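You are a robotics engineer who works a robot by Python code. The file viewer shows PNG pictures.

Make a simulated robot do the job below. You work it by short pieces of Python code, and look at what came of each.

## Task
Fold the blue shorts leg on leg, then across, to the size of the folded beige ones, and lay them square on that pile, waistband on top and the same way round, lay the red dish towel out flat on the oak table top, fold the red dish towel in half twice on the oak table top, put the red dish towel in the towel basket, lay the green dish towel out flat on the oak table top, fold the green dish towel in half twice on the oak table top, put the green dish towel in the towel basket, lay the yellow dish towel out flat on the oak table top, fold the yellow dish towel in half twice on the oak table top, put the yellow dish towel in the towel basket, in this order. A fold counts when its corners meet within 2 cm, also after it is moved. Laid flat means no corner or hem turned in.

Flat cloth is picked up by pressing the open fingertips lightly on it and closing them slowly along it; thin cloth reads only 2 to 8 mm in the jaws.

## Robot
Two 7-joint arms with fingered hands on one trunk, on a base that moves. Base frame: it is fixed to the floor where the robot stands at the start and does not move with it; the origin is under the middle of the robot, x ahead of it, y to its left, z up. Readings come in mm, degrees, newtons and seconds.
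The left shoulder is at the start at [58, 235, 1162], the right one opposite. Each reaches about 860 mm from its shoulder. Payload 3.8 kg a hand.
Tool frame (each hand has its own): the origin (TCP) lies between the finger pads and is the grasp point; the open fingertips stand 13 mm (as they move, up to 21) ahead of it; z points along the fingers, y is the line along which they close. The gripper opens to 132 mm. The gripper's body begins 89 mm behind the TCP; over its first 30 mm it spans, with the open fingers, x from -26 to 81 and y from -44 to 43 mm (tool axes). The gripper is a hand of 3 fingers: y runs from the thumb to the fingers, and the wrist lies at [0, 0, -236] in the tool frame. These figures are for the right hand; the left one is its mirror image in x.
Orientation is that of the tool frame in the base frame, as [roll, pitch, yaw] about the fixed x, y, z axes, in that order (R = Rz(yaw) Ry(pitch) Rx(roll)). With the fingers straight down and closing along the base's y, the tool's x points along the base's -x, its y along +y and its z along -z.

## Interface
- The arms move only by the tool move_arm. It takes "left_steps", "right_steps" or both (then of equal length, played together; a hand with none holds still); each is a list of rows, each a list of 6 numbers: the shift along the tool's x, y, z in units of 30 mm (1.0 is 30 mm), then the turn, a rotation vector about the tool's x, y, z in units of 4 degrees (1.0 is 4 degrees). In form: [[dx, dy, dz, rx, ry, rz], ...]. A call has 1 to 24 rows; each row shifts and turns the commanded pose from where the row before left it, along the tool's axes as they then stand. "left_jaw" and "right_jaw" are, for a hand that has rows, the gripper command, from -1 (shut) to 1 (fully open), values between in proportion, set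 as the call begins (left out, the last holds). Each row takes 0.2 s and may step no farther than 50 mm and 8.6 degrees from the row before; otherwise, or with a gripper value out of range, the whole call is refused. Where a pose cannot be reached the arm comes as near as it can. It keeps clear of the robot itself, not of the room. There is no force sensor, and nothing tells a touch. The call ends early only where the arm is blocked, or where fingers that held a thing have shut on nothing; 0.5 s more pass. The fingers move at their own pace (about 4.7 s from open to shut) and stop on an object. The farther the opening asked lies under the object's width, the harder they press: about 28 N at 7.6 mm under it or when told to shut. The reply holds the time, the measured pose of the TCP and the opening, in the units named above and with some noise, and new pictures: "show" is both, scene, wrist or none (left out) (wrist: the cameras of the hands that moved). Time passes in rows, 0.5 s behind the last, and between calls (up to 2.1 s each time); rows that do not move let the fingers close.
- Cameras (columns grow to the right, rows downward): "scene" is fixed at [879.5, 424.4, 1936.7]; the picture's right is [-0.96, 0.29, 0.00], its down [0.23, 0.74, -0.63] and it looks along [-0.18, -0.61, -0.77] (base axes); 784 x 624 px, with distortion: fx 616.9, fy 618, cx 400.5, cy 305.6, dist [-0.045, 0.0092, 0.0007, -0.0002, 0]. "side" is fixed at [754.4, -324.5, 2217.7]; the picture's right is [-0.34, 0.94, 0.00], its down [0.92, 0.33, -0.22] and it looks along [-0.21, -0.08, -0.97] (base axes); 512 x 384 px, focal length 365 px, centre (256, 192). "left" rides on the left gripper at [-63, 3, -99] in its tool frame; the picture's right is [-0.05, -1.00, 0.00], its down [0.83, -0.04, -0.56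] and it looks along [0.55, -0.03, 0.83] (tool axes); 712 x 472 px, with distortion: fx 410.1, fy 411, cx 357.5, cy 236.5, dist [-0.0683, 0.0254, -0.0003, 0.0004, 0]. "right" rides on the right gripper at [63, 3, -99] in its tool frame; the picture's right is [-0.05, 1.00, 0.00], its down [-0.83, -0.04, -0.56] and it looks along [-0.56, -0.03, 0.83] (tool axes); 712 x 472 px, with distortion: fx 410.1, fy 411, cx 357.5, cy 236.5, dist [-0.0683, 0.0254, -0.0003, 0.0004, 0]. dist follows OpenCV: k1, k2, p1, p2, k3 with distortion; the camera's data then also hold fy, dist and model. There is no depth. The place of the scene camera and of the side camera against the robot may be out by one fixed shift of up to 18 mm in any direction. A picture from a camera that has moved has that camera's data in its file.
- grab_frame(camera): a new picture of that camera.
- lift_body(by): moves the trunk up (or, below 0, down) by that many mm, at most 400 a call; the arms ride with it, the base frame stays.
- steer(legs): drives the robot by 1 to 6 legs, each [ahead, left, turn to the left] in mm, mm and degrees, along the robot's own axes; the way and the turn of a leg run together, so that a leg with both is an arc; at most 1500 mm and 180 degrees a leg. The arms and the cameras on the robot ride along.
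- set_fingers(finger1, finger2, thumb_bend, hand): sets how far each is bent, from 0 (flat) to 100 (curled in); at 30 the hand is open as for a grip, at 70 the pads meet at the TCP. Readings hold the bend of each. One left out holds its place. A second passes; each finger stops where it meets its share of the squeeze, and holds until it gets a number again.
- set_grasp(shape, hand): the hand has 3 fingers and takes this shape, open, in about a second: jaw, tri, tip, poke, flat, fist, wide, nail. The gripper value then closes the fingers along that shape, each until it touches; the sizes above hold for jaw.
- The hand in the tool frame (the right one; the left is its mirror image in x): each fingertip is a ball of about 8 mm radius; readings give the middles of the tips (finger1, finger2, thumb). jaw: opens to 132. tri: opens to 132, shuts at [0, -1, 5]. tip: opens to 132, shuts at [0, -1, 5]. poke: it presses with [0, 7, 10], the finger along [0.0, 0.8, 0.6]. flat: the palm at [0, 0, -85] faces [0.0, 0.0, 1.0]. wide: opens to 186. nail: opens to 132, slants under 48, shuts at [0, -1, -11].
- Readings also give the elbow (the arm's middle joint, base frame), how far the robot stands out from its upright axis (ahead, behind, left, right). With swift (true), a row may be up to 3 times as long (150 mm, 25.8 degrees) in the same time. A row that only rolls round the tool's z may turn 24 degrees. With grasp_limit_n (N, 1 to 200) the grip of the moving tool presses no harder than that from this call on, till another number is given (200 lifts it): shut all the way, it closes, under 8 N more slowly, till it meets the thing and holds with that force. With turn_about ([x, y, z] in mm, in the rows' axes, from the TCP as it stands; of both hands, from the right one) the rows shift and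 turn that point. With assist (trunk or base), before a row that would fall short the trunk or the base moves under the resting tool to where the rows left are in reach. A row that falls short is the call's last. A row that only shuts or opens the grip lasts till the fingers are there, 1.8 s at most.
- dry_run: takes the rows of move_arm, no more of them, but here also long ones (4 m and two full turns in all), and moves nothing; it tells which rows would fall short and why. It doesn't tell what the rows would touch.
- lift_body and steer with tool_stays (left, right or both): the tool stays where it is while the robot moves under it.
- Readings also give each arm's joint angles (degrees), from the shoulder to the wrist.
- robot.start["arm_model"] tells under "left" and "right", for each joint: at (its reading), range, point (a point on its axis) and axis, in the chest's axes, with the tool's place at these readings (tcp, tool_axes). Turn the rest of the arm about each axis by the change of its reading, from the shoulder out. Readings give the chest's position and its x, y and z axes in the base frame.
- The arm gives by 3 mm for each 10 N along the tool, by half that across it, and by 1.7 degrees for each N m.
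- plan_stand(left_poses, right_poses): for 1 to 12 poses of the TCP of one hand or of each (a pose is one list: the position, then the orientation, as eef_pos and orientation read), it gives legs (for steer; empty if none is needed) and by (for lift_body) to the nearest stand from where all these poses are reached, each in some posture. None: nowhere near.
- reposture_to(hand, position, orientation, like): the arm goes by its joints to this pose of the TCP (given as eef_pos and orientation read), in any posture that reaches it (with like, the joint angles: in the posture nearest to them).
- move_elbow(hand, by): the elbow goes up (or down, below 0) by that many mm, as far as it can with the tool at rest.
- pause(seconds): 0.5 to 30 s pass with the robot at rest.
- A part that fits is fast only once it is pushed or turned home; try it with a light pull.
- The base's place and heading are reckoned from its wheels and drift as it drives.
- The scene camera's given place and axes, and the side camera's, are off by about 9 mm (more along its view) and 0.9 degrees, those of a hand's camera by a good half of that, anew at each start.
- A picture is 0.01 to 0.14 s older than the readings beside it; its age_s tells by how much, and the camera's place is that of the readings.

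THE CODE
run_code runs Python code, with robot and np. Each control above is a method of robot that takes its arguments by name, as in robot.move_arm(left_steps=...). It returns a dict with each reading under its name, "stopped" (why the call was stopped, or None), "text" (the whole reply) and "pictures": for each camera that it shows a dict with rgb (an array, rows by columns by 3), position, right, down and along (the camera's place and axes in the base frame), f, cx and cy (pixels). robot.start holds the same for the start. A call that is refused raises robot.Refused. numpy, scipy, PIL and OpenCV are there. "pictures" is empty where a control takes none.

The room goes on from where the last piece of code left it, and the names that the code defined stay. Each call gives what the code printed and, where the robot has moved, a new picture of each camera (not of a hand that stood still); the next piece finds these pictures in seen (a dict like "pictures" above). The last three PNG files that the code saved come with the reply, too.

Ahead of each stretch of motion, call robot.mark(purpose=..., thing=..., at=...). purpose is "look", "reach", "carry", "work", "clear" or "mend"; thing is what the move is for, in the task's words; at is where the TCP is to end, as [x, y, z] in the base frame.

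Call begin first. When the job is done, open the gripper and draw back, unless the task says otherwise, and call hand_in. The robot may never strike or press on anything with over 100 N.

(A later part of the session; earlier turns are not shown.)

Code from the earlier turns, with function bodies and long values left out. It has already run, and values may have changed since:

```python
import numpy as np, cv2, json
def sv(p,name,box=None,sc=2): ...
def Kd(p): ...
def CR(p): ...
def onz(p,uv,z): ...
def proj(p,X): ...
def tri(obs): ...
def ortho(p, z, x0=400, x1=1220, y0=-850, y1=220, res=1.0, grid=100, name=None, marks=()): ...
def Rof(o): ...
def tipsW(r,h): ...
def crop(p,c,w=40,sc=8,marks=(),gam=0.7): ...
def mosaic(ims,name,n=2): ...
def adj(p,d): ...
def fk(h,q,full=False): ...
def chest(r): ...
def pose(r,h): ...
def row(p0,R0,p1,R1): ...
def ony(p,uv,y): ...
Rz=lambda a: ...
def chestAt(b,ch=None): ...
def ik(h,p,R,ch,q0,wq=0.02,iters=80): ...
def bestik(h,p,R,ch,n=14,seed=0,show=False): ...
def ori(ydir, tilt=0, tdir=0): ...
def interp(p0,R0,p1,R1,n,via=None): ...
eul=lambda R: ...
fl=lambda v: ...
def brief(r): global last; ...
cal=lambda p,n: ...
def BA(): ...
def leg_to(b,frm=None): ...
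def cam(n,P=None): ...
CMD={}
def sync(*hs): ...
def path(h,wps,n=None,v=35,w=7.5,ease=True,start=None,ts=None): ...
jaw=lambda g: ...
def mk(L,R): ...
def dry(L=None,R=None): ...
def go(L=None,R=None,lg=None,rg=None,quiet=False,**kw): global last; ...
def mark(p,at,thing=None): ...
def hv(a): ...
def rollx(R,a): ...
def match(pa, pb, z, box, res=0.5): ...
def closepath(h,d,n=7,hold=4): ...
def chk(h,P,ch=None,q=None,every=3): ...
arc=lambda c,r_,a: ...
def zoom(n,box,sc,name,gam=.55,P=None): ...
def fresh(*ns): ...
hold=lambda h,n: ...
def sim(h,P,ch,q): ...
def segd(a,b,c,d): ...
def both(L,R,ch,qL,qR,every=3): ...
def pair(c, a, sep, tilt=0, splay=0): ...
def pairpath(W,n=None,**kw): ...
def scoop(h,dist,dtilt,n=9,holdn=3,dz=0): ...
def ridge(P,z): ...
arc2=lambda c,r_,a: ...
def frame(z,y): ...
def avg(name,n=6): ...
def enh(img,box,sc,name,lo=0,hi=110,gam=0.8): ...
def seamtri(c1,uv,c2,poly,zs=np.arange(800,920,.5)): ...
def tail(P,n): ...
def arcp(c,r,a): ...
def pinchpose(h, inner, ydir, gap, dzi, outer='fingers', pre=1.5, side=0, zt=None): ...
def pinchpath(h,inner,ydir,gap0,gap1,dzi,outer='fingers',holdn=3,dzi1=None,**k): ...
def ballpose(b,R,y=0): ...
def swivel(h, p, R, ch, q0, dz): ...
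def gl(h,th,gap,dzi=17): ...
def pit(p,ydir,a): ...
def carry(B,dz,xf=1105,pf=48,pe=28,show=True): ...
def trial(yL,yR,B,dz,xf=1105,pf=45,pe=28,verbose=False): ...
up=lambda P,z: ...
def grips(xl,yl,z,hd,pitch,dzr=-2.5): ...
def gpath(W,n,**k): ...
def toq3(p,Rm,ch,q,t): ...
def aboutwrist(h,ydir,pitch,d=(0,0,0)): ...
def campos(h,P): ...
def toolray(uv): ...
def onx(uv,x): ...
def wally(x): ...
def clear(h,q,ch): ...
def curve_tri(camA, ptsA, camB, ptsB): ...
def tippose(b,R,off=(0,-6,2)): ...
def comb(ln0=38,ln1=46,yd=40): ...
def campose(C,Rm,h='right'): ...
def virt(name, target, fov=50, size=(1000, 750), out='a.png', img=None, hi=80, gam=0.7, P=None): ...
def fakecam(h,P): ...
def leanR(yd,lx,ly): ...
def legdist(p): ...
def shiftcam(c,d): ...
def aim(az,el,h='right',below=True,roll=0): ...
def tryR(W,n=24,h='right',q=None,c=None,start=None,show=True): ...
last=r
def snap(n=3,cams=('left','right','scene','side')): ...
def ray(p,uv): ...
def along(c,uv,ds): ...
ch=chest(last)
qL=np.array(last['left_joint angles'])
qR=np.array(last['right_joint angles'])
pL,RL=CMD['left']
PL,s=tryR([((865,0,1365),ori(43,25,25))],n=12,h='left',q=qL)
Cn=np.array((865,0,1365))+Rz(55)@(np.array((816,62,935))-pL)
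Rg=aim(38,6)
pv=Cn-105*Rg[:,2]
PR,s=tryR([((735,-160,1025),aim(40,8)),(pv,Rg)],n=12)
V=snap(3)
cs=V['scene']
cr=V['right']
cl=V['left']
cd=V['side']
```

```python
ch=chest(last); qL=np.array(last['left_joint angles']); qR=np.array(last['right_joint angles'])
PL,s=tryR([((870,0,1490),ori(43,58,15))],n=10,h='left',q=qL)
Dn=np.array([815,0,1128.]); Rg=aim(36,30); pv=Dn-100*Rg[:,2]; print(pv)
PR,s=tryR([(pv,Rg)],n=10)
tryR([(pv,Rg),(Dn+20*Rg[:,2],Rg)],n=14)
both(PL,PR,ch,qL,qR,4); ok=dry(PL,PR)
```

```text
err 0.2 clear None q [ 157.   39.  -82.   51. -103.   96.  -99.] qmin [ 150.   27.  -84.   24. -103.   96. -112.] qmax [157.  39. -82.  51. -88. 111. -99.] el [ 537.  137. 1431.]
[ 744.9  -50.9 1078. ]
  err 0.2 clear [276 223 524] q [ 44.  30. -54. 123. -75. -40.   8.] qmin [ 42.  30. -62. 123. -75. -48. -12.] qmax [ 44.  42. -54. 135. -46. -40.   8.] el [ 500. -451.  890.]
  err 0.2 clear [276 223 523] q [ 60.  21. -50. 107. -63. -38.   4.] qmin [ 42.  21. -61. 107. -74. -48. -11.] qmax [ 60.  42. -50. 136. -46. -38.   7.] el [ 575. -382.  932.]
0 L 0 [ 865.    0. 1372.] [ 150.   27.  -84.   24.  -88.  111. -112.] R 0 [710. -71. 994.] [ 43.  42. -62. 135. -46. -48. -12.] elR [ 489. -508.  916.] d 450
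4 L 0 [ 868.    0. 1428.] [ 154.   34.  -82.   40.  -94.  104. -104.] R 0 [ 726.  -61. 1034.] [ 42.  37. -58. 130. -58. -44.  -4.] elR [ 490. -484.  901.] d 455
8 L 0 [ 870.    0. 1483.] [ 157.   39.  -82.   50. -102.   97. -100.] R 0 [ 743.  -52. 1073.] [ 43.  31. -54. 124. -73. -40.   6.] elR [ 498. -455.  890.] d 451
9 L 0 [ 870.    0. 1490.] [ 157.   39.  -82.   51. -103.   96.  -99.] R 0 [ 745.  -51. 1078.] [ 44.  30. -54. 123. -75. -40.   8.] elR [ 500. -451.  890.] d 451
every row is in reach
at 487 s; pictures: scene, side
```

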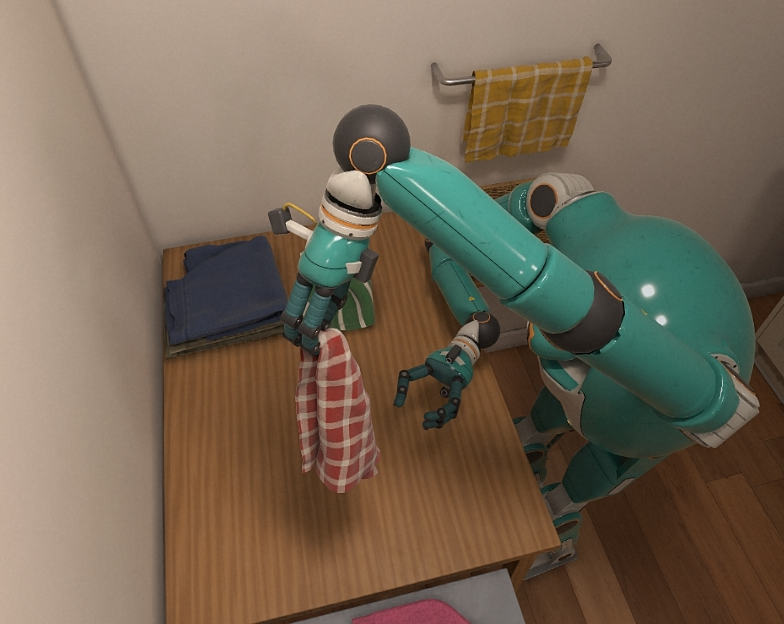

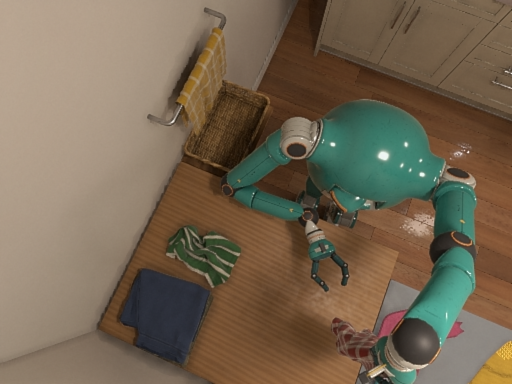

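```python
Rg=aim(36,27); pv=Dn-100*Rg[:,2]
PR,s=tryR([(pv,Rg)],n=10)
mark('reach',tuple(np.round(pv)))
r=go(PL,PR)
V=snap(3); V=snap(2); cs=V['scene']; cr=V['right']; cl=V['left']; cd=V['side']
enh(cs['rgb'],(260,300,430,500),5,'a.png',5,170,0.75)
enh(cr['rgb'],(200,0,500,300),3.4,'b.png',0,170,0.8)
```

```text
err 0.2 clear [275 223 524] q [ 45.  32. -54. 126. -66. -42.   1.] qmin [ 43.  32. -62. 126. -66. -49. -12.] qmax [ 45.  42. -54. 136. -45. -42.   1.] el [ 507. -457.  897.]
t 489.8 stopped None base [284.9, -95.7, -0.1] chest [298.7, -97.5, 1147.9] trunk [-443.0, 39.0]
  left [870.9, 0.6, 1488.7] [125.6, 23.7, 121.0] gap 0.0 q [160.  39. -89.  51. -98.  93. -98.] el [ 527.  138. 1438.]
  right [743.6, -52.0, 1081.6] [-0.3, 63.0, 35.5] gap 43.3 q [ 45.  32. -54. 126. -66. -42.   1.] el [ 506. -456.  896.]
  err left [ 0.9  0.6 -1.3] [-0.4  0.1  0.1] gap 0.0 tipz [1493.3 1483.7 1484.6]
  err right [ 0.7  0.4 -1. ] [-0.1 -0.1 -0.2] gap 43.3 tipz [1073.3 1094.3 1083.4]
at 491 s; pictures: scene, right, left, side, a.png, b.png
```

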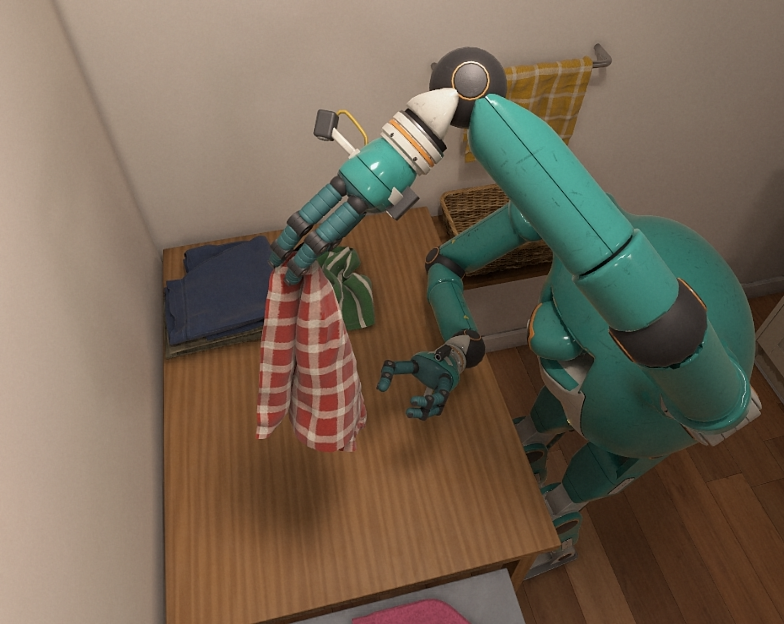

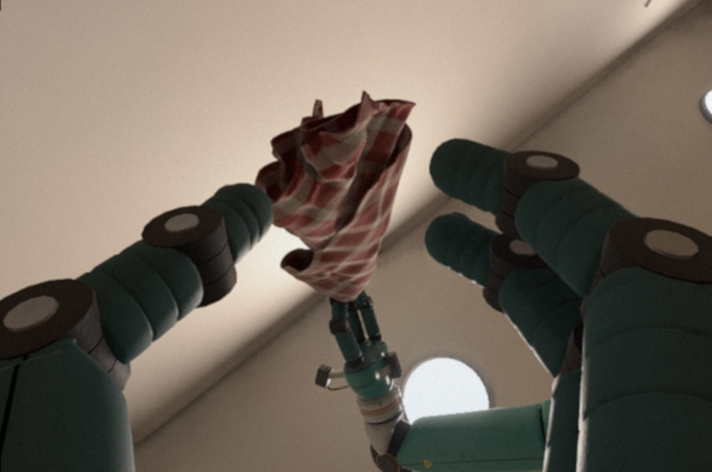

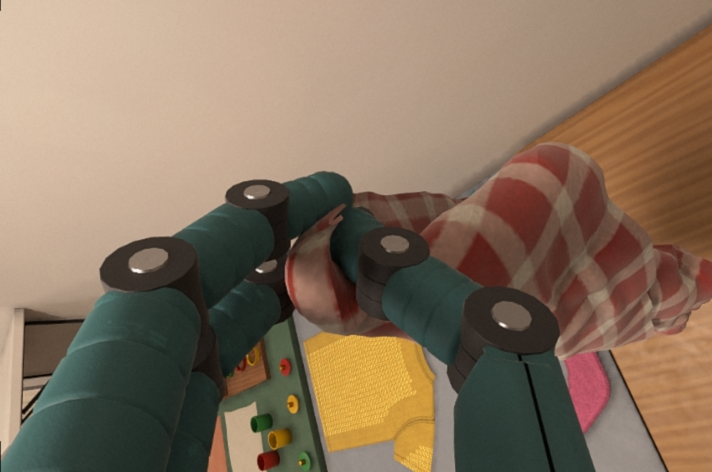

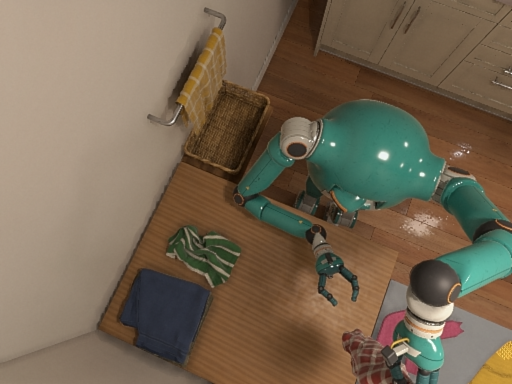

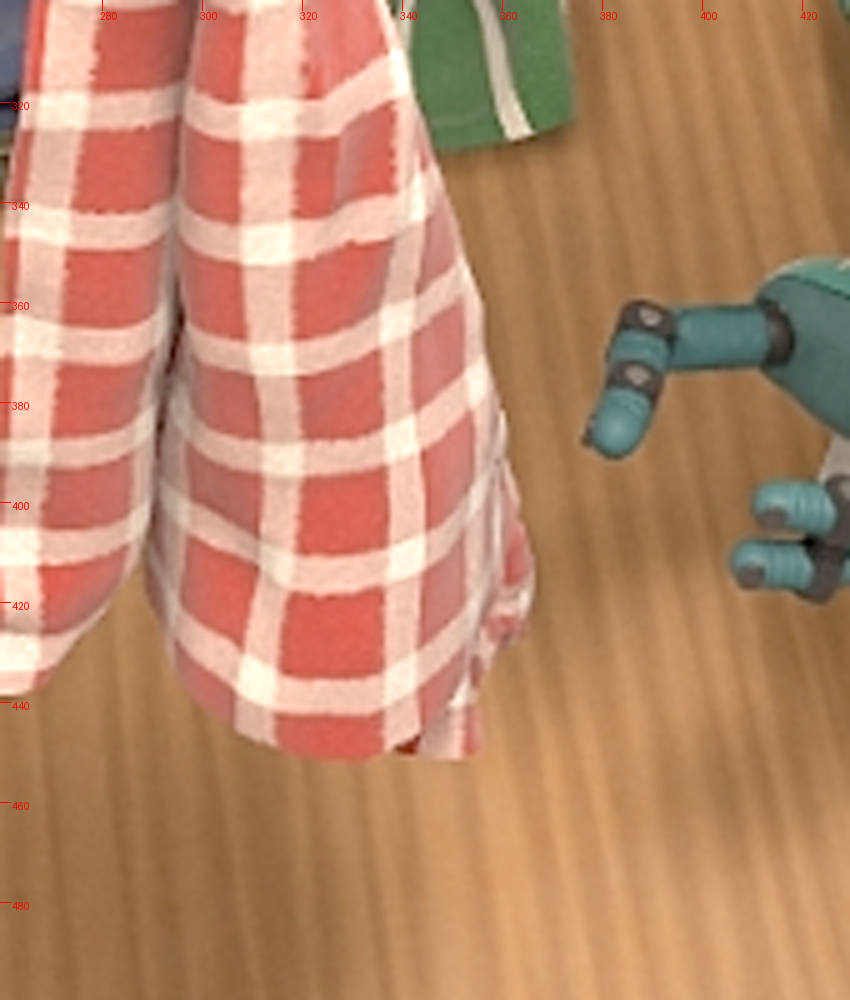

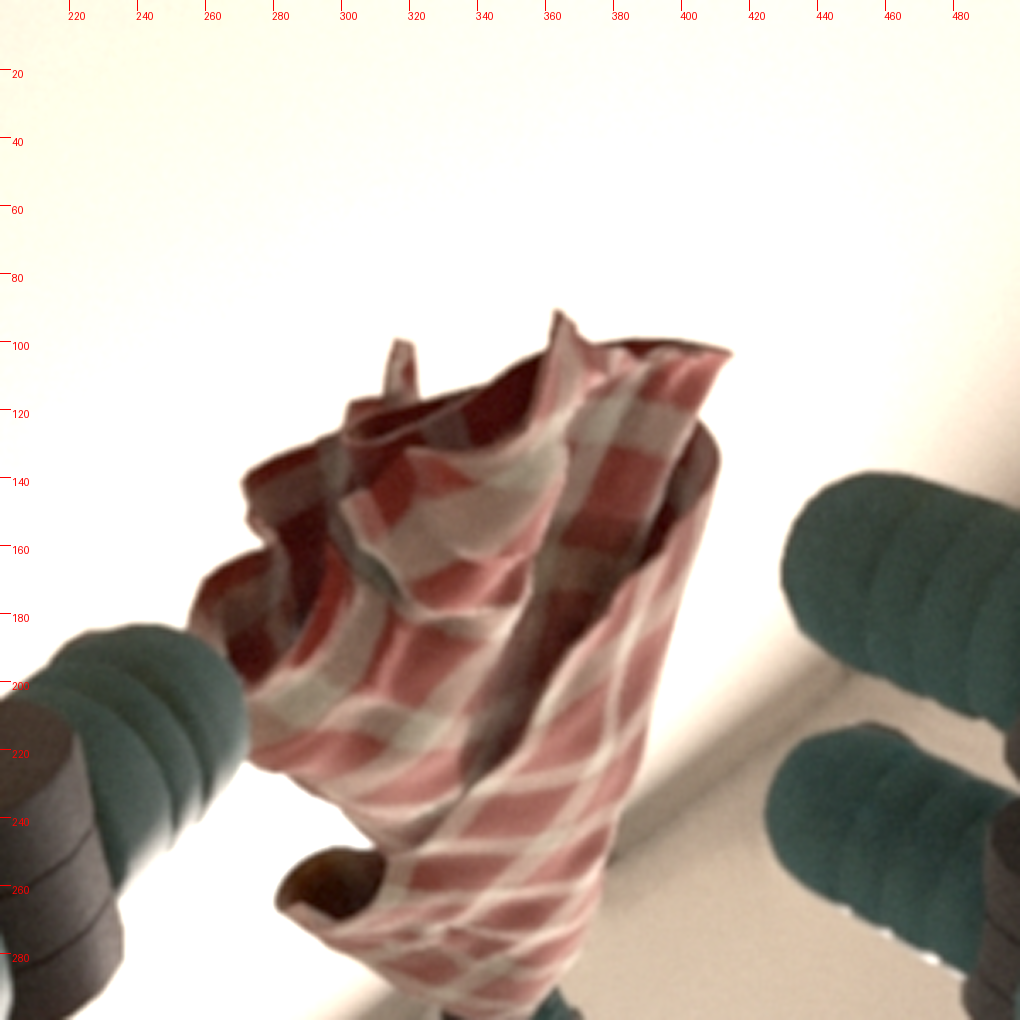

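```python
Cq=tri([(cs,(356,450.5)),(cr,(415,103))]); print('C',Cq)
print('A',tri([(cs,(257,438)),(cr,(318,100))]))
for p in along(cr,(363,91),(180,200,220,240,260,280)): print(np.round(p),np.round(proj(cs,p)),np.round(proj(cl,p)),np.round(proj(cd,p)))
im=avg('right',4); enh(im,(240,75,430,265),5.5,'b.png',0,110,0.7)
enh(avg('left',3),(560,200,712,380),5.5,'a.png',0,150,0.75)
enh(avg('side',5),(315,280,385,384),9,'c.png',0,200,0.75)
```

```text
C (array([ 828.8,   55.3, 1160.6]), [1.8606949732469746, 1.860694973246962])
A (array([ 945.7,   47.3, 1239. ]), [1.385423603861872, 1.3854236038618832])
[ 803.   -3. 1103.] [365. 427.] [684. 331.] [354. 327.]
[ 815.    6. 1116.] [358. 430.] [664. 323.] [357. 333.]
[ 828.   14. 1129.] [350. 433.] [643. 315.] [360. 339.]
[ 840.   23. 1142.] [343. 437.] [622. 308.] [363. 346.]
[ 852.   32. 1156.] [335. 440.] [602. 300.] [366. 352.]
[ 865.   40. 1169.] [326. 444.] [581. 292.] [370. 359.]
at 491 s; pictures: b.png, a.png, c.png
```

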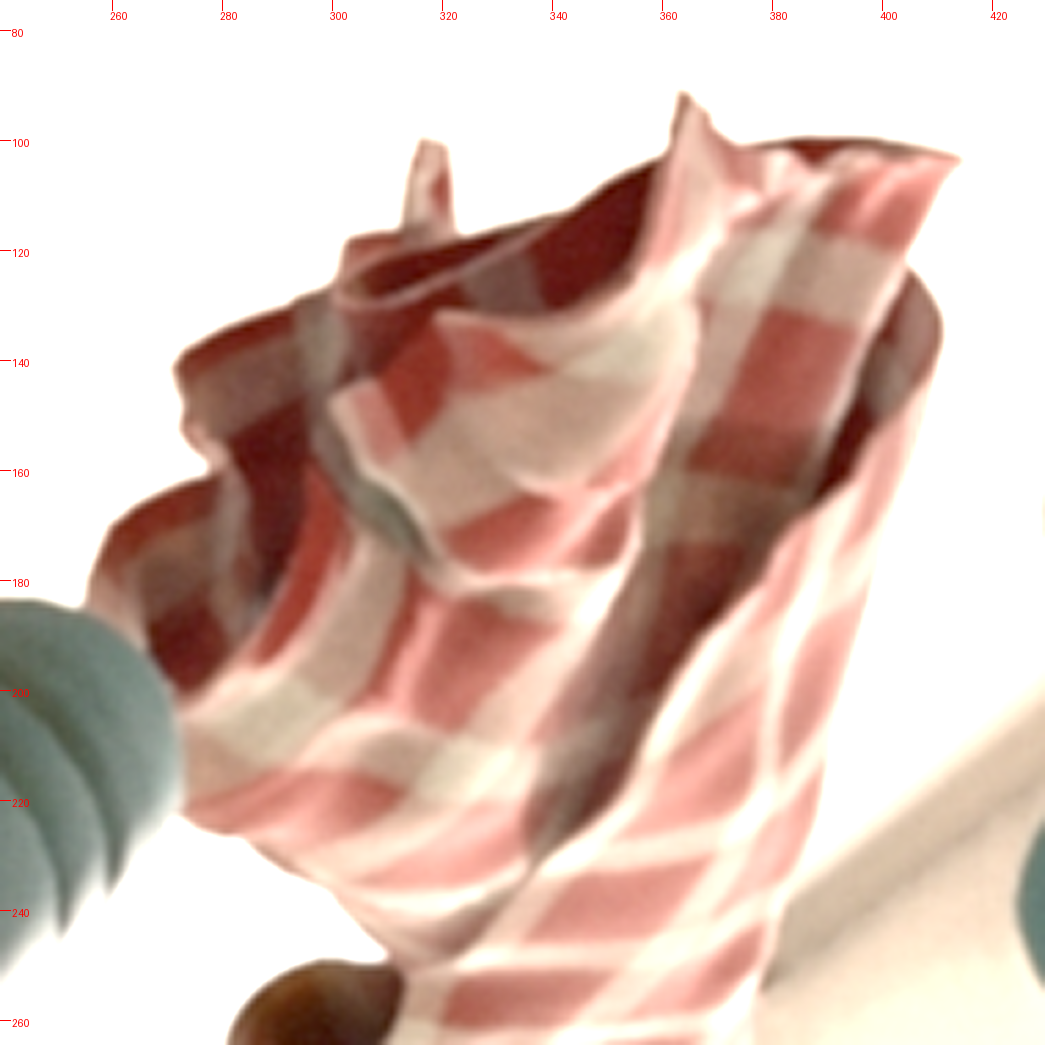

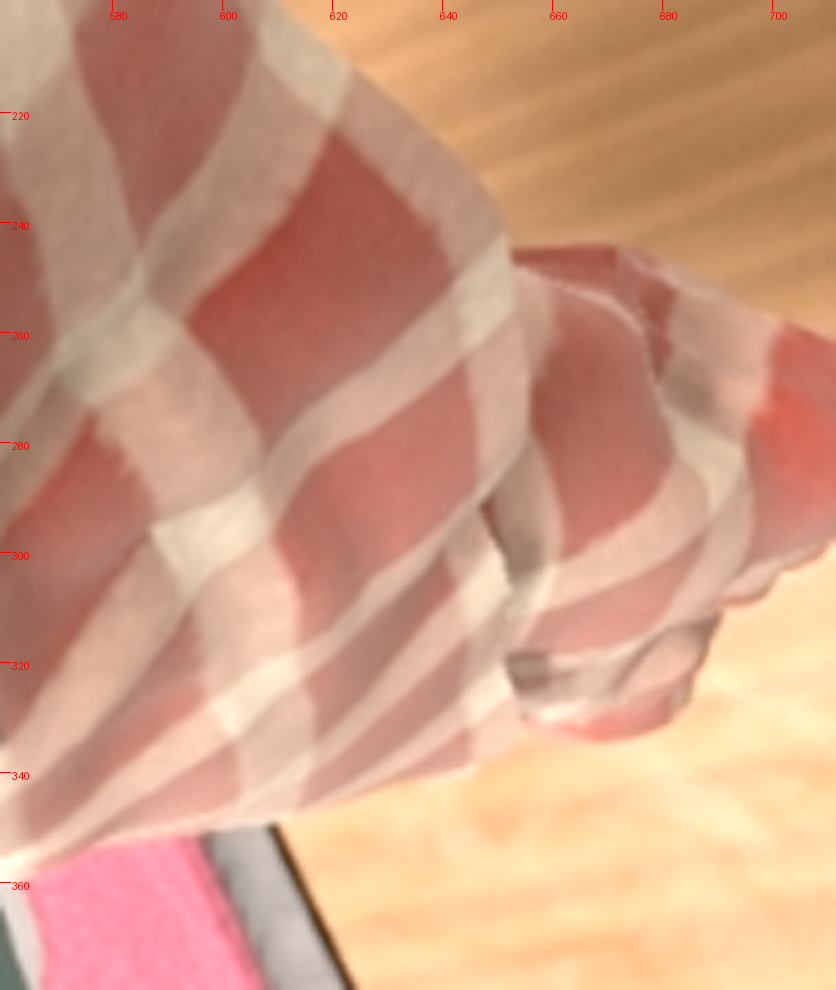

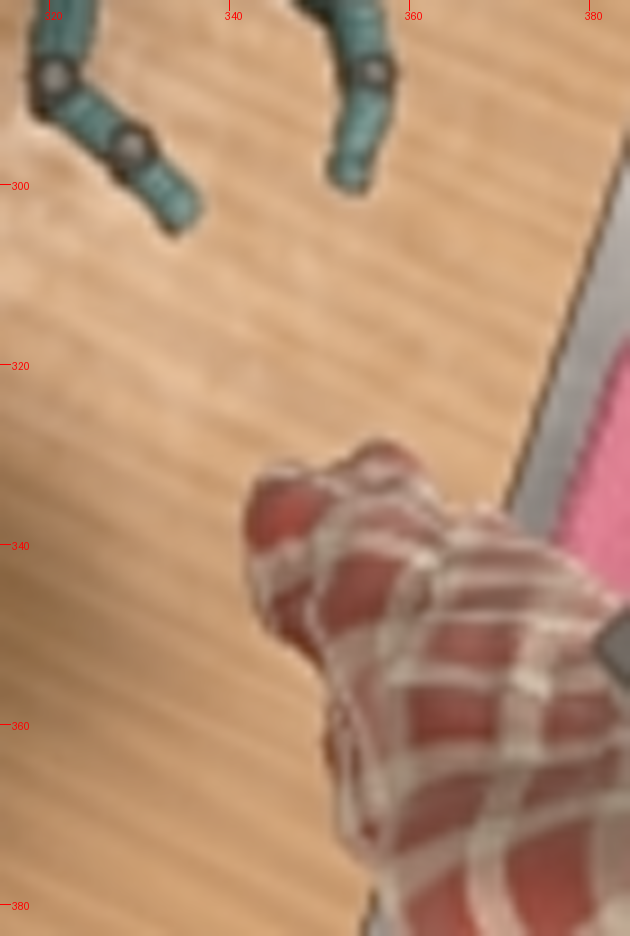

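```python
ch=chest(last); qL=np.array(last['left_joint angles']); qR=np.array(last['right_joint angles'])
A0=np.array([946,47,1239.]); pL=CMD['left'][0]
for An in ((790,-80,1270),(820,-60,1270),(800,-40,1290)):
  An=np.array(An,float); print(An)
  tryR([(pL+An-A0,ori(43,66,-5))],n=10,h='left',q=qL)
  for el in (90,105):
    Rg=aim(25,el); pv=An-90*Rg[:,2]
    PR,s=tryR([((760,-100,1070),aim(32,55)),(pv,Rg),(An+20*Rg[:,2],Rg)],n=24)
    print('     min elbow z',round(min(a[2][2] for a in s)),'min wrist z',round(min(a[3][2] for a in s)))
```

```text
[ 790.  -80. 1270.]
  err 0.1 clear None q [167.  42. -74.  75. -96.  96. -68.] qmin [160.  40. -89.  53. -97.  93. -97.] qmax [167.  43. -74.  75. -95.  96. -68.] el [ 484.  148. 1464.]
  err 0.2 clear [301 268 556] q [  76.   16.  -46.   76. -126.  -76.   54.] qmin [  41.   12.  -58.   65. -132.  -89.    5.] qmax [ 76.  32. -46. 125. -72. -39.  59.] el [ 627. -325. 1000.]
     min elbow z 887 min wrist z 869
  err 5.5 clear [301 269 557] q [  78.   -1.  -22.   54. -158.  -88.   74.] qmin [  41.   -8.  -58.   15. -158. -114.    6.] qmax [ 88.  32. -18. 124. -72. -39.  82.] el [ 612. -240. 1003.]
     min elbow z 886 min wrist z 862
[ 820.  -60. 1270.]
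  err 0.2 clear None q [165.  44. -76.  75. -96.  92. -71.] qmin [160.  40. -89.  53. -97.  92. -97.] qmax [165.  44. -76.  75. -96.  93. -71.] el [ 491.  163. 1459.]
  err 0.2 clear [300 267 555] q [  82.   11.  -47.   62. -126.  -81.   59.] qmin [  41.    6.  -58.   50. -131.  -94.    5.] qmax [ 82.  32. -47. 125. -72. -39.  65.] el [ 634. -292. 1022.]
     min elbow z 887 min wrist z 869
  err 28.5 clear [301 269 557] q [ 104.   -8.  -54.    2. -114. -114.   84.] qmin [  41.   -8.  -60.    2. -132. -114.    6.] qmax [104.  32. -48. 124. -72. -40.  84.] el [ 612. -157. 1118.]
     min elbow z 886 min wrist z 862
[ 800.  -40. 1290.]
  err 0.2 clear None q [167.  46. -74.  74. -95.  96. -73.] qmin [160.  40. -89.  53. -97.  93. -97.] qmax [167.  46. -74.  74. -95.  96. -73.] el [ 482.  173. 1463.]
  err 0.2 clear [300 266 554] q [  82.   10.  -46.   66. -126.  -77.   55.] qmin [  41.    6.  -58.   56. -131.  -90.    5.] qmax [ 82.  32. -46. 125. -72. -39.  60.] el [ 634. -284. 1024.]
     min elbow z 887 min wrist z 871
  err 19.6 clear [301 268 556] q [ 107.  -10.  -50.    2. -118. -114.   81.] qmin [  41.  -10.  -58.    2. -132. -114.    6.] qmax [107.  32. -47. 124. -72. -39.  81.] el [ 605. -145. 1130.]
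     min elbow z 887 min wrist z 864
at 491 s; pictures: none, as the robot has not moved
```

```python
An=np.array((780,-90,1295.))
PL,s=tryR([(pL+(An-A0)*[.3,.3,.8],CMD['left'][1]),(pL+An-A0,CMD['left'][1])],n=11,h='left',q=qL); PL=tail(PL,7)
Rg=aim(25,96); pv=An-115*Rg[:,2]
PR,s=tryR([((775,-70,1095),aim(32,50)),((792,-84,1135),aim(27,78)),(pv,Rg)],n=18)
print('     min elbow z',round(min(a[2][2] for a in s)),'min wrist z',round(min(a[3][2] for a in s)))
both(PL,PR,ch,qL,qR,3); ok=dry(PL,PR)
```

```text
err 7.9 clear None q [ 170.   16.  -63.   31. -116.  114. -100.] qmin [ 160.   16.  -89.   31. -116.   94. -104.] qmax [ 170.   38.  -63.   48.  -98.  114. -100.] el [ 460.    6. 1448.]
  err 0.2 clear [303 277 566] q [  74.    9.  -52.   55. -133.  -98.   63.] qmin [  44.    9.  -56.   55. -133.  -98.    5.] qmax [ 74.  31. -52. 124. -71. -39.  63.] el [ 612. -293.  980.]
     min elbow z 888 min wrist z 898
0 L 0 [ 863.   -6. 1499.] [ 160.   38.  -89.   48.  -98.   94. -100.] R 0 [ 746.  -54. 1083.] [ 44.  31. -54. 124. -71. -40.   5.] elR [ 502. -454.  893.] d 460
3 L 0 [ 819.  -42. 1535.] [ 165.   29.  -87.   36.  -98.   99. -104.] R 0 [ 765.  -64. 1089.] [ 46.  28. -54. 112. -98. -44.  29.] elR [ 509. -438.  891.] d 472
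6 L 0 [ 769.  -83. 1543.] [ 169.   25.  -83.   35.  -99.  105. -101.] R 0 [ 778.  -72. 1098.] [  51.   26.  -56.  100. -113.  -57.   43.] elR [ 533. -418.  902.] d 484
9 L 0 [ 714. -129. 1546.] [ 170.   17.  -63.   31. -116.  114. -100.] R 0 [ 787.  -80. 1113.] [  56.   22.  -56.   88. -121.  -69.   51.] elR [ 557. -390.  915.] d 477
10 L 8 [ 704. -137. 1546.] [ 170.   16.  -63.   31. -116.  114. -100.] R 0 [ 790.  -82. 1120.] [  58.   20.  -56.   83. -124.  -73.   54.] elR [ 565. -378.  920.] d 473
11 L 8 [ 704. -137. 1546.] [ 170.   16.  -63.   31. -116.  114. -100.] R 0 [ 791.  -83. 1127.] [  60.   19.  -56.   79. -126.  -77.   55.] elR [ 572. -366.  926.] d 469
12 L 8 [ 704. -137. 1546.] [ 170.   16.  -63.   31. -116.  114. -100.] R 0 [ 792.  -84. 1134.] [  62.   17.  -55.   75. -127.  -81.   57.] elR [ 579. -354.  933.] d 465
13 L 8 [ 704. -137. 1546.] [ 170.   16.  -63.   31. -116.  114. -100.] R 0 [ 792.  -84. 1143.] [  65.   15.  -55.   70. -129.  -85.   58.] elR [ 587. -341.  941.] d 460
14 L 8 [ 704. -137. 1546.] [ 170.   16.  -63.   31. -116.  114. -100.] R 0 [ 792.  -85. 1152.] [  67.   14.  -54.   66. -130.  -89.   60.] elR [ 595. -328.  950.] d 453
15 L 8 [ 704. -137. 1546.] [ 170.   16.  -63.   31. -116.  114. -100.] R 0 [ 792.  -85. 1163.] [  70.   12.  -53.   62. -132.  -93.   61.] elR [ 602. -314.  961.] d 446
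16 L 8 [ 704. -137. 1546.] [ 170.   16.  -63.   31. -116.  114. -100.] R 0 [ 791.  -85. 1175.] [  73.   10.  -52.   57. -133.  -96.   62.] elR [ 609. -300.  973.] d 439
17 L 8 [ 704. -137. 1546.] [ 170.   16.  -63.   31. -116.  114. -100.] R 0 [ 791.  -85. 1181.] [  74.    9.  -52.   55. -133.  -98.   63.] elR [ 612. -293.  980.] d 435
left hand would fall short: row 11 (row 11: joint 1, 6 at its end (1 is at the shoulder); short by 5.0 mm and 0.0 degrees; another posture of the arm reaches the last pose; with assist the robot looks for a place from which the rows are in reach)
at 491 s; pictures: scene, side
```

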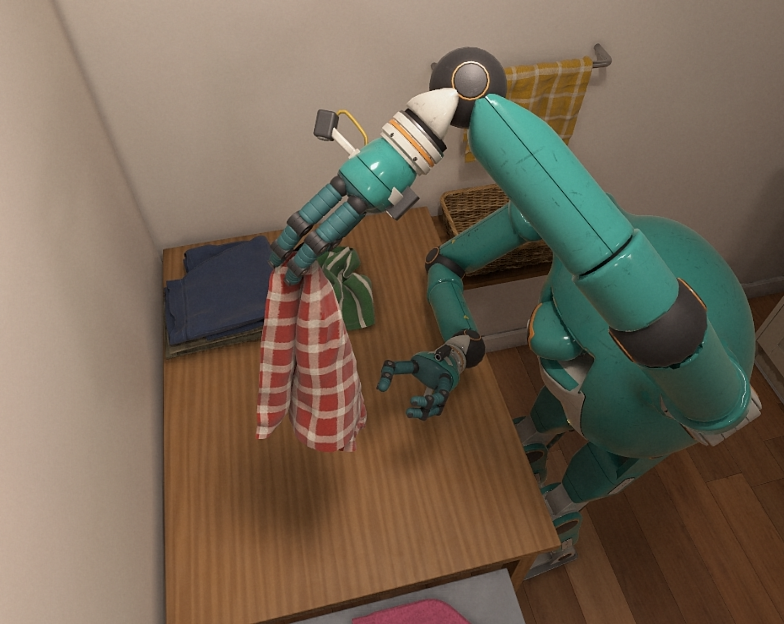

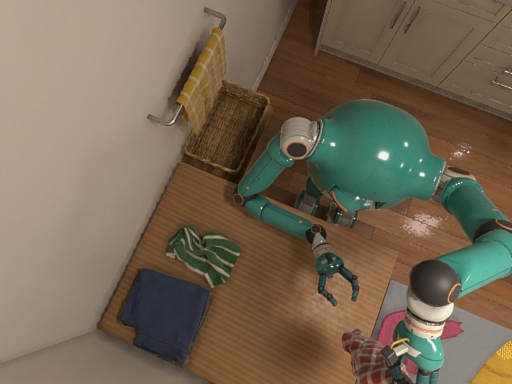

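```python
An=np.array((785,-80,1282.)); RLn=ori(30,63,0)
PL,s=tryR([(pL+(An-A0)*[.3,.3,.8],ori(38,60,10)),(pL+An-A0,RLn)],n=11,h='left',q=qL); PL=tail(PL,7)
Rg=aim(25,94); pv=An-110*Rg[:,2]
PR,s=tryR([((775,-66,1092),aim(32,50)),((794,-76,1128),aim(27,78)),(pv,Rg)],n=18)
if dry(PL,PR):
    mark('reach',tuple(np.round(pv)))
    r=go(PL,PR)
    V=snap(3); V=snap(2); cs=V['scene']; cr=V['right']; cl=V['left']; cd=V['side']
    enh(cs['rgb'],(300,160,500,400),4.4,'a.png',5,170,0.75)
    enh(cr['rgb'],(150,0,560,400),2.5,'b.png',0,170,0.8)
```

```text
err 0.2 clear None q [169.  36. -73.  65. -96. 102. -88.] qmin [ 160.   36.  -89.   50.  -97.   94. -100.] qmax [169.  39. -73.  65. -96. 102. -88.] el [ 476.  117. 1468.]
  err 0.2 clear [303 277 567] q [  73.    9.  -53.   55. -133.  -97.   62.] qmin [  44.    9.  -57.   55. -133.  -97.    5.] qmax [ 73.  31. -53. 124. -71. -40.  62.] el [ 609. -291.  976.]
every row is in reach
t 495.1 stopped None base [284.9, -95.7, -0.1] chest [298.7, -97.2, 1148.2] trunk [-443.0, 39.0]
  left [710.1, -126.8, 1531.9] [120.7, 26.5, 104.9] gap 0.0 q [170.  37. -76.  65. -94. 100. -88.] el [ 471.  118. 1471.]
  right [791.4, -75.8, 1171.8] [0.2, -4.1, 25.0] gap 43.3 q [  74.    8.  -53.   54. -133.  -98.   62.] el [ 609. -289.  976.]
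  err left [ 1.1  0.2 -1.1] [-0.1  0.2  0.1] gap 0.0 tipz [1537.5 1526.9 1527.9]
  err right [-0.6  1.  -0.5] [ 0.2 -0.   0. ] gap 43.3 tipz [1178.8 1176.2 1175.9]
at 497 s; pictures: scene, right, left, side, a.png, b.png
```

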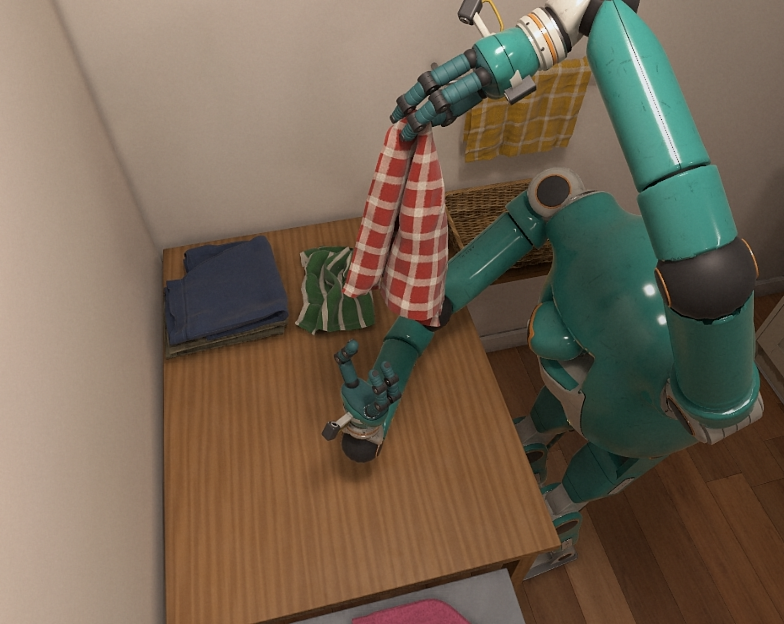

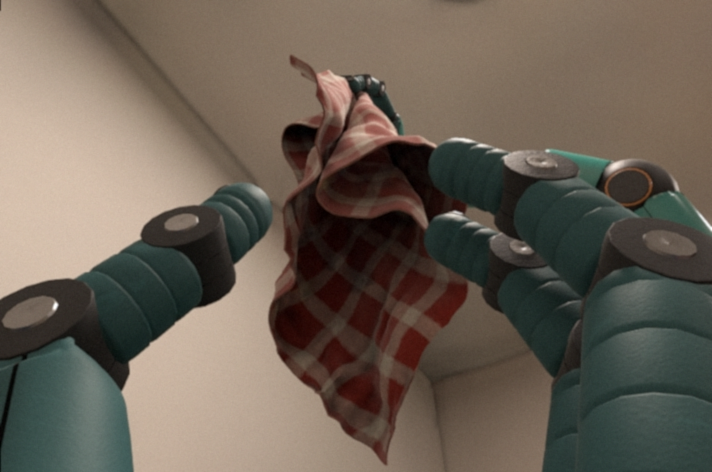

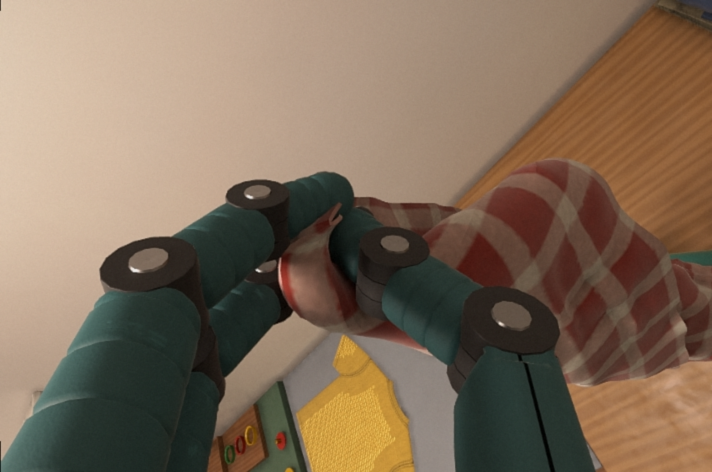

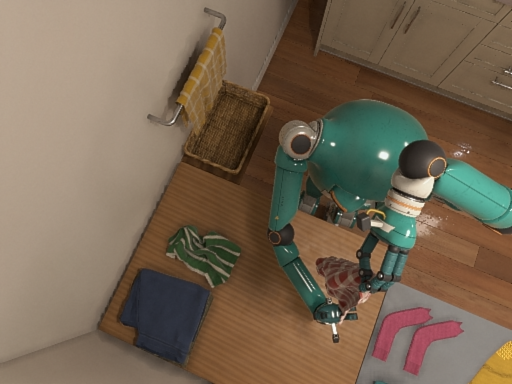

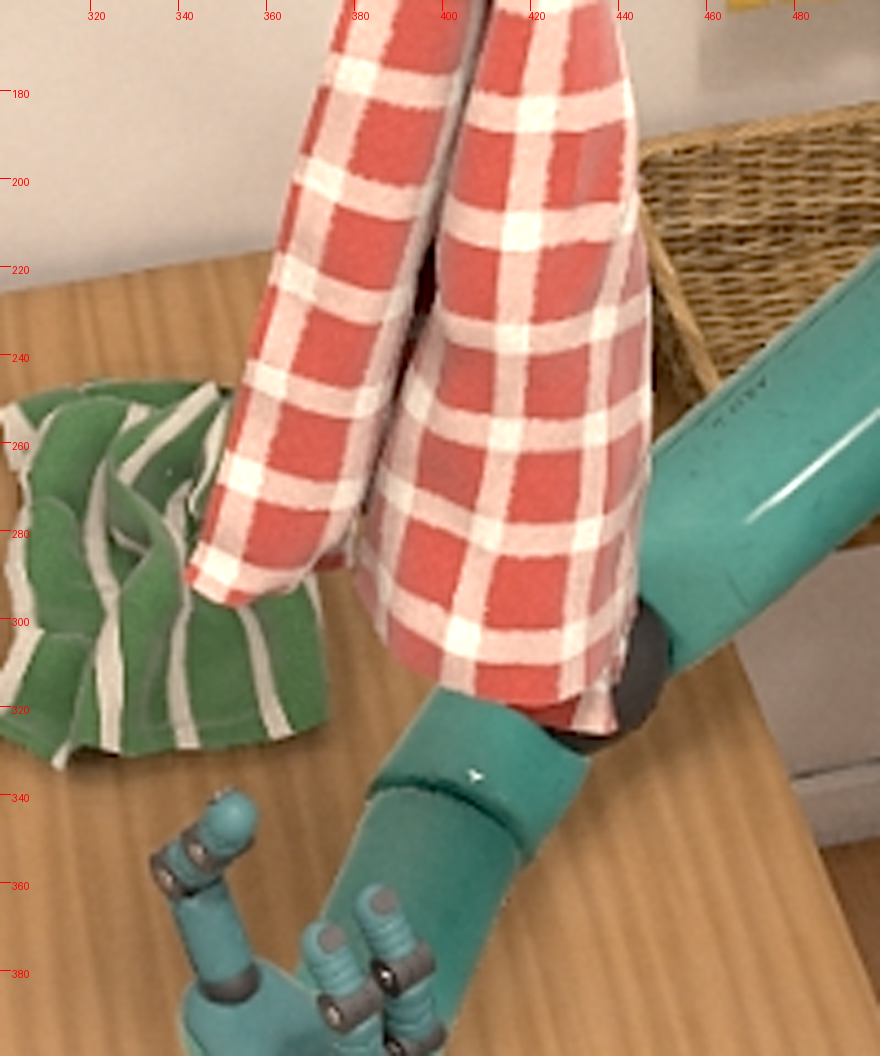

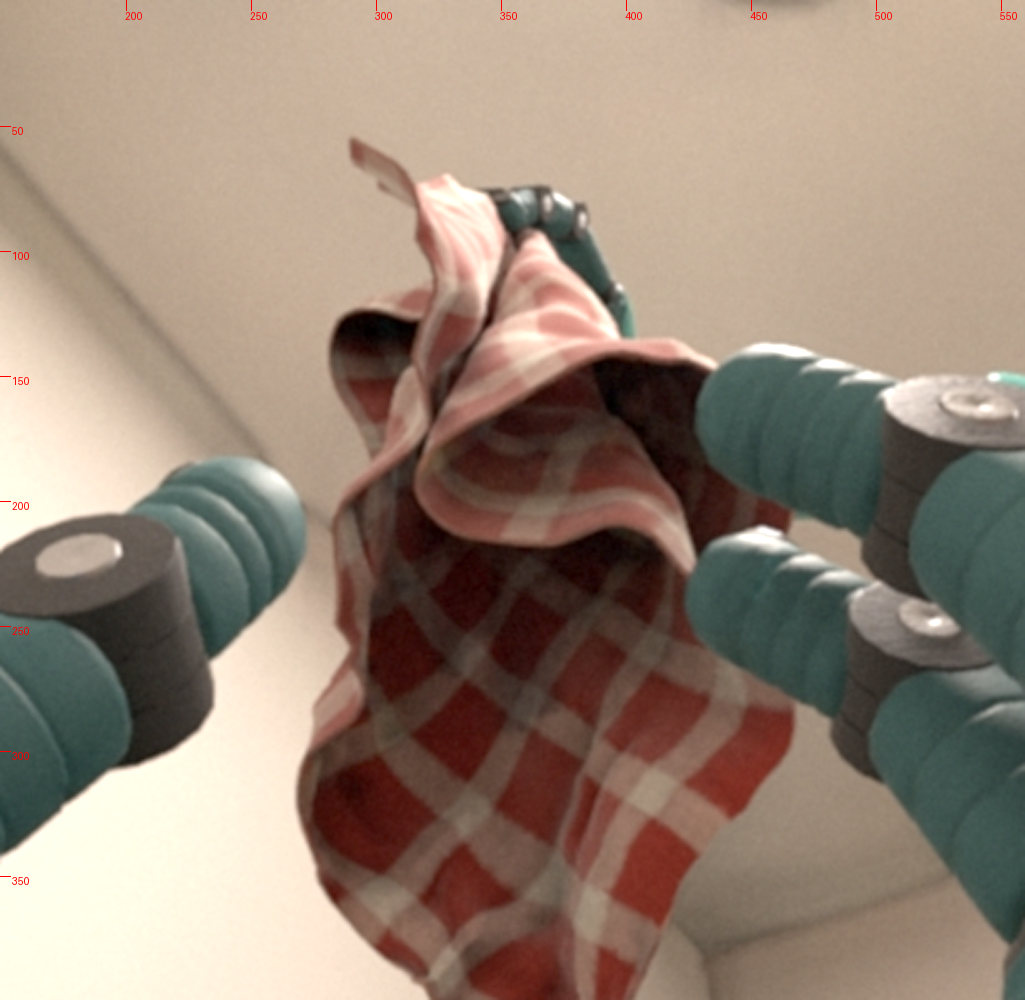

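```python
T=tipsW(last,'right'); print(T, proj(cs,T))
obs=np.array([(373.5,372.5),(385,364.5),(352,344)])
# told->world offset from the finger tips seen in the scene camera
for t,o in zip(T,obs):
    v=ray(cs,o)[0]; d=t-np.array(cs['position']); print('off',np.round(np.array(cs['position'])+v*(d@v)-t,1))
for nm,us,ur in (('A',(341.3,290),(290.5,56)),('e1',(352,297.3),(315,76)),('e2',(364,293),(319,103)),('e3',(378,288),(324,130))):
    print(nm,tri([(cs,us),(cr,ur)]))
enh(avg('right',3),(260,30,380,170),7,'b.png',0,200,0.9)
enh(avg('scene',4),(330,250,400,310),14,'a.png',0,230,1.0)
```

```text
[[ 789.2  -43.1 1178.8]
 [ 768.   -54.1 1176.2]
 [ 804.4 -103.9 1175.9]] [[365.  375.2]
 [377.4 366.5]
 [344.9 345.3]]
off [-12.5   0.    1.8]
off [-11.2   0.6   1.5]
off [-10.6   1.1   0.5]
A (array([ 809.2, -100.4, 1307.4]), [7.173167595339228, 7.173167595339051])
e1 (array([ 796.6,  -91.8, 1299. ]), [6.529430175615497, 6.529430175615483])
e2 (array([ 781.2,  -96.3, 1298.9]), [8.615294014047523, 8.615294014047663])
e3 (array([ 763.4, -100.6, 1300.4]), [11.385857639510487, 11.385857639510442])
at 497 s; pictures: b.png, a.png
```

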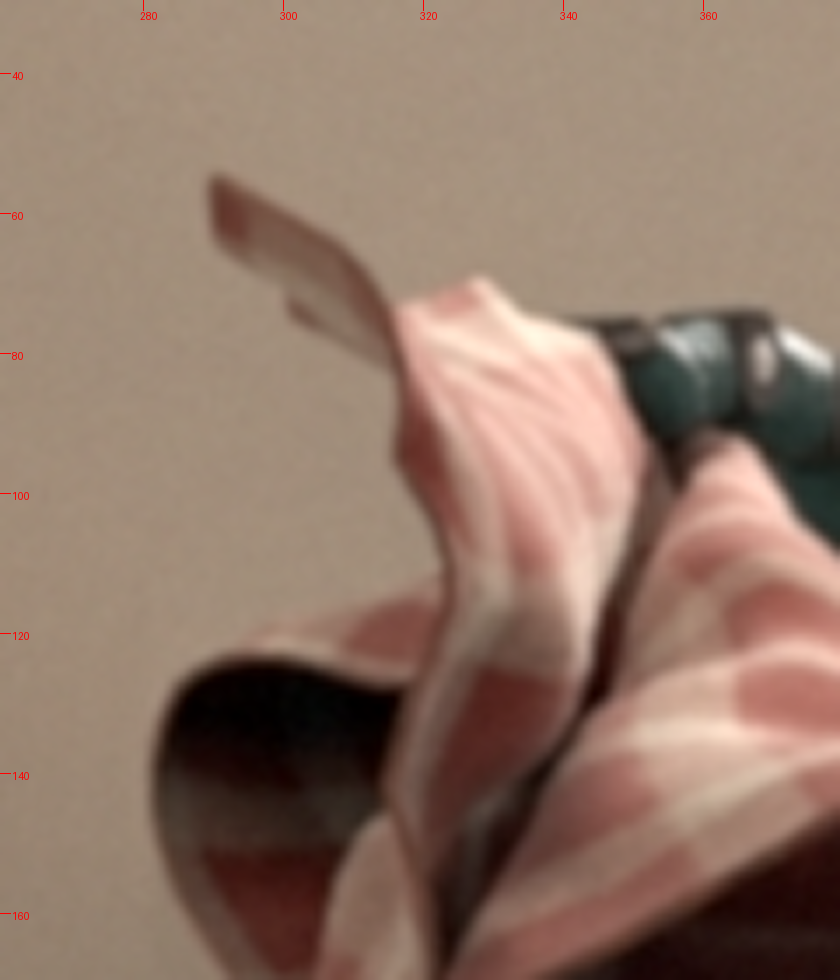

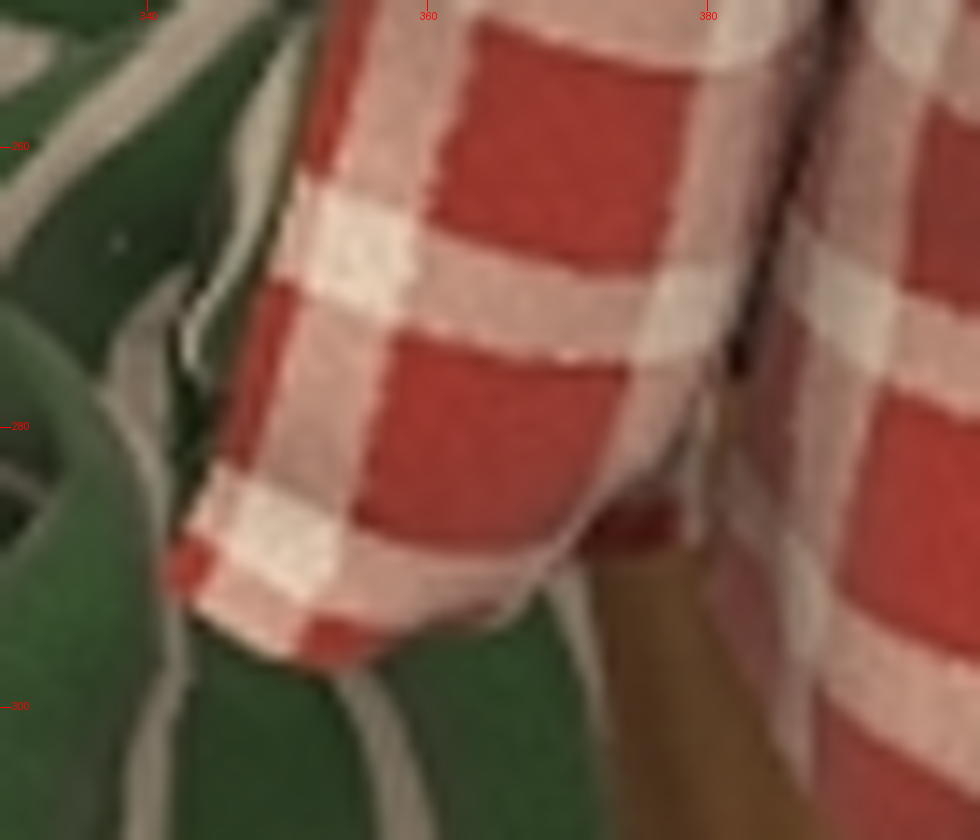

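```python
cs_=shiftcam(cs,(11.4,-0.5,-1.3))
pR,RR=pose(last,'right')
for nm,us,ur in (('A',(341.3,291),(290,55)),('e1',(353,297.5),(316,76)),('e2',(365,294),(319,103)),('e3',(378,288),(318,135)),('hem1',(343,283),(291,64)),('hem2',(350,262),(301,73))):
    X,e=tri([(cs_,us),(cr,ur)]); print(nm,X,np.round(e,1),RR.T@(X-pR))
```

```text
A [ 815.5 -100.3 1302.9] [1.9 1.9] [ 20.8 -31.9 130.1]
e1 [ 801.9  -91.8 1295.1] [1.6 1.6] [ 11.5 -18.5 122.8]
e2 [ 787.   -96.2 1293.2] [4.2 4.2] [ -3.9 -16.2 122. ]
e3 [ 769.5 -104.4 1292. ] [6.8 6.8] [-23.3 -16.2 122.2]
hem1 [ 810.7 -105.  1312.3] [1.1 1.1] [ 15.2 -34.1 139.9]
hem2 [ 798.3 -110.6 1343. ] [1.2 1.2] [  3.8 -33.8 171.5]
at 497 s; pictures: none, as the robot has not moved
```

```python
for us in ((384,298),(392,311),(403,317),(420,320),(432,319)):
    best=[]
    for ur in ((320,182),(335,162),(352,153),(372,146),(395,140),(420,139),(436,148)):
        X,e=tri([(cs_,us),(cr,ur)]); best.append((round(e[0],1),ur,np.round(RR.T@(X-pR))))
    print(us,sorted(best,key=lambda b:b[0])[:2])
```

```text
(384, 298) [(1.2, (372, 146), array([-24.,   7., 119.])), (2.3, (352, 153), array([-27.,  -1., 112.]))]
(392, 311) [(2.7, (395, 140), array([-21.,  23., 111.])), (2.9, (420, 139), array([-19.,  32., 116.]))]
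(403, 317) [(0.3, (436, 148), array([-25.,  43., 113.])), (5.3, (420, 139), array([-23.,  39., 114.]))]
(420, 320) [(10.7, (436, 148), array([-33.,  54., 120.])), (15.9, (420, 139), array([-30.,  50., 121.]))]
(432, 319) [(16.8, (436, 148), array([-39.,  62., 130.])), (22.2, (420, 139), array([-36.,  57., 131.]))]
at 497 s; pictures: none, as the robot has not moved
```

```python
pc,Rc=CMD['right']
tg=pc+Rc@np.array([1,-20,133.])
PR,s=tryR([(pc+Rc@np.array([4,-18,80.]),Rc),(tg,Rc)],n=7,q=np.array(last['right_joint angles']))
mark('reach',tuple(np.round(tg)))
r=go(None,PR,rg=36)
V=snap(2,('right','scene')); 
enh(V['scene']['rgb'],(310,240,420,340),9,'a.png',0,220,0.9)
enh(V['right']['rgb'],(200,80,520,340),3.2,'b.png',0,190,0.85)
```

```text
err 0.2 clear [317 408 662] q [  79.   18.  -47.   73. -126.  -80.   56.] qmin [  74.   10.  -52.   56. -132.  -96.   56.] qmax [  79.   18.  -47.   73. -126.  -80.   62.] el [ 636. -330. 1018.]
t 498.5 stopped None base [284.9, -95.7, -0.1] chest [298.8, -97.3, 1148.1] trunk [-443.0, 39.0]
  left [710.2, -126.9, 1531.9] [120.7, 26.5, 104.9] gap 0.0 q [170.  37. -76.  65. -94. 100. -88.] el [ 471.  118. 1471.]
  right [792.5, -97.7, 1304.5] [0.1, -3.9, 25.1] gap 35.1 q [  79.   18.  -47.   73. -126.  -80.   56.] el [ 635. -330. 1017.]
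  err right [-0.4  0.7 -0.5] [0.  0.1 0.1] gap 35.1 tipz [1310.2 1308.9 1308. ]
at 498 s; pictures: scene, right, side, a.png, b.png
```

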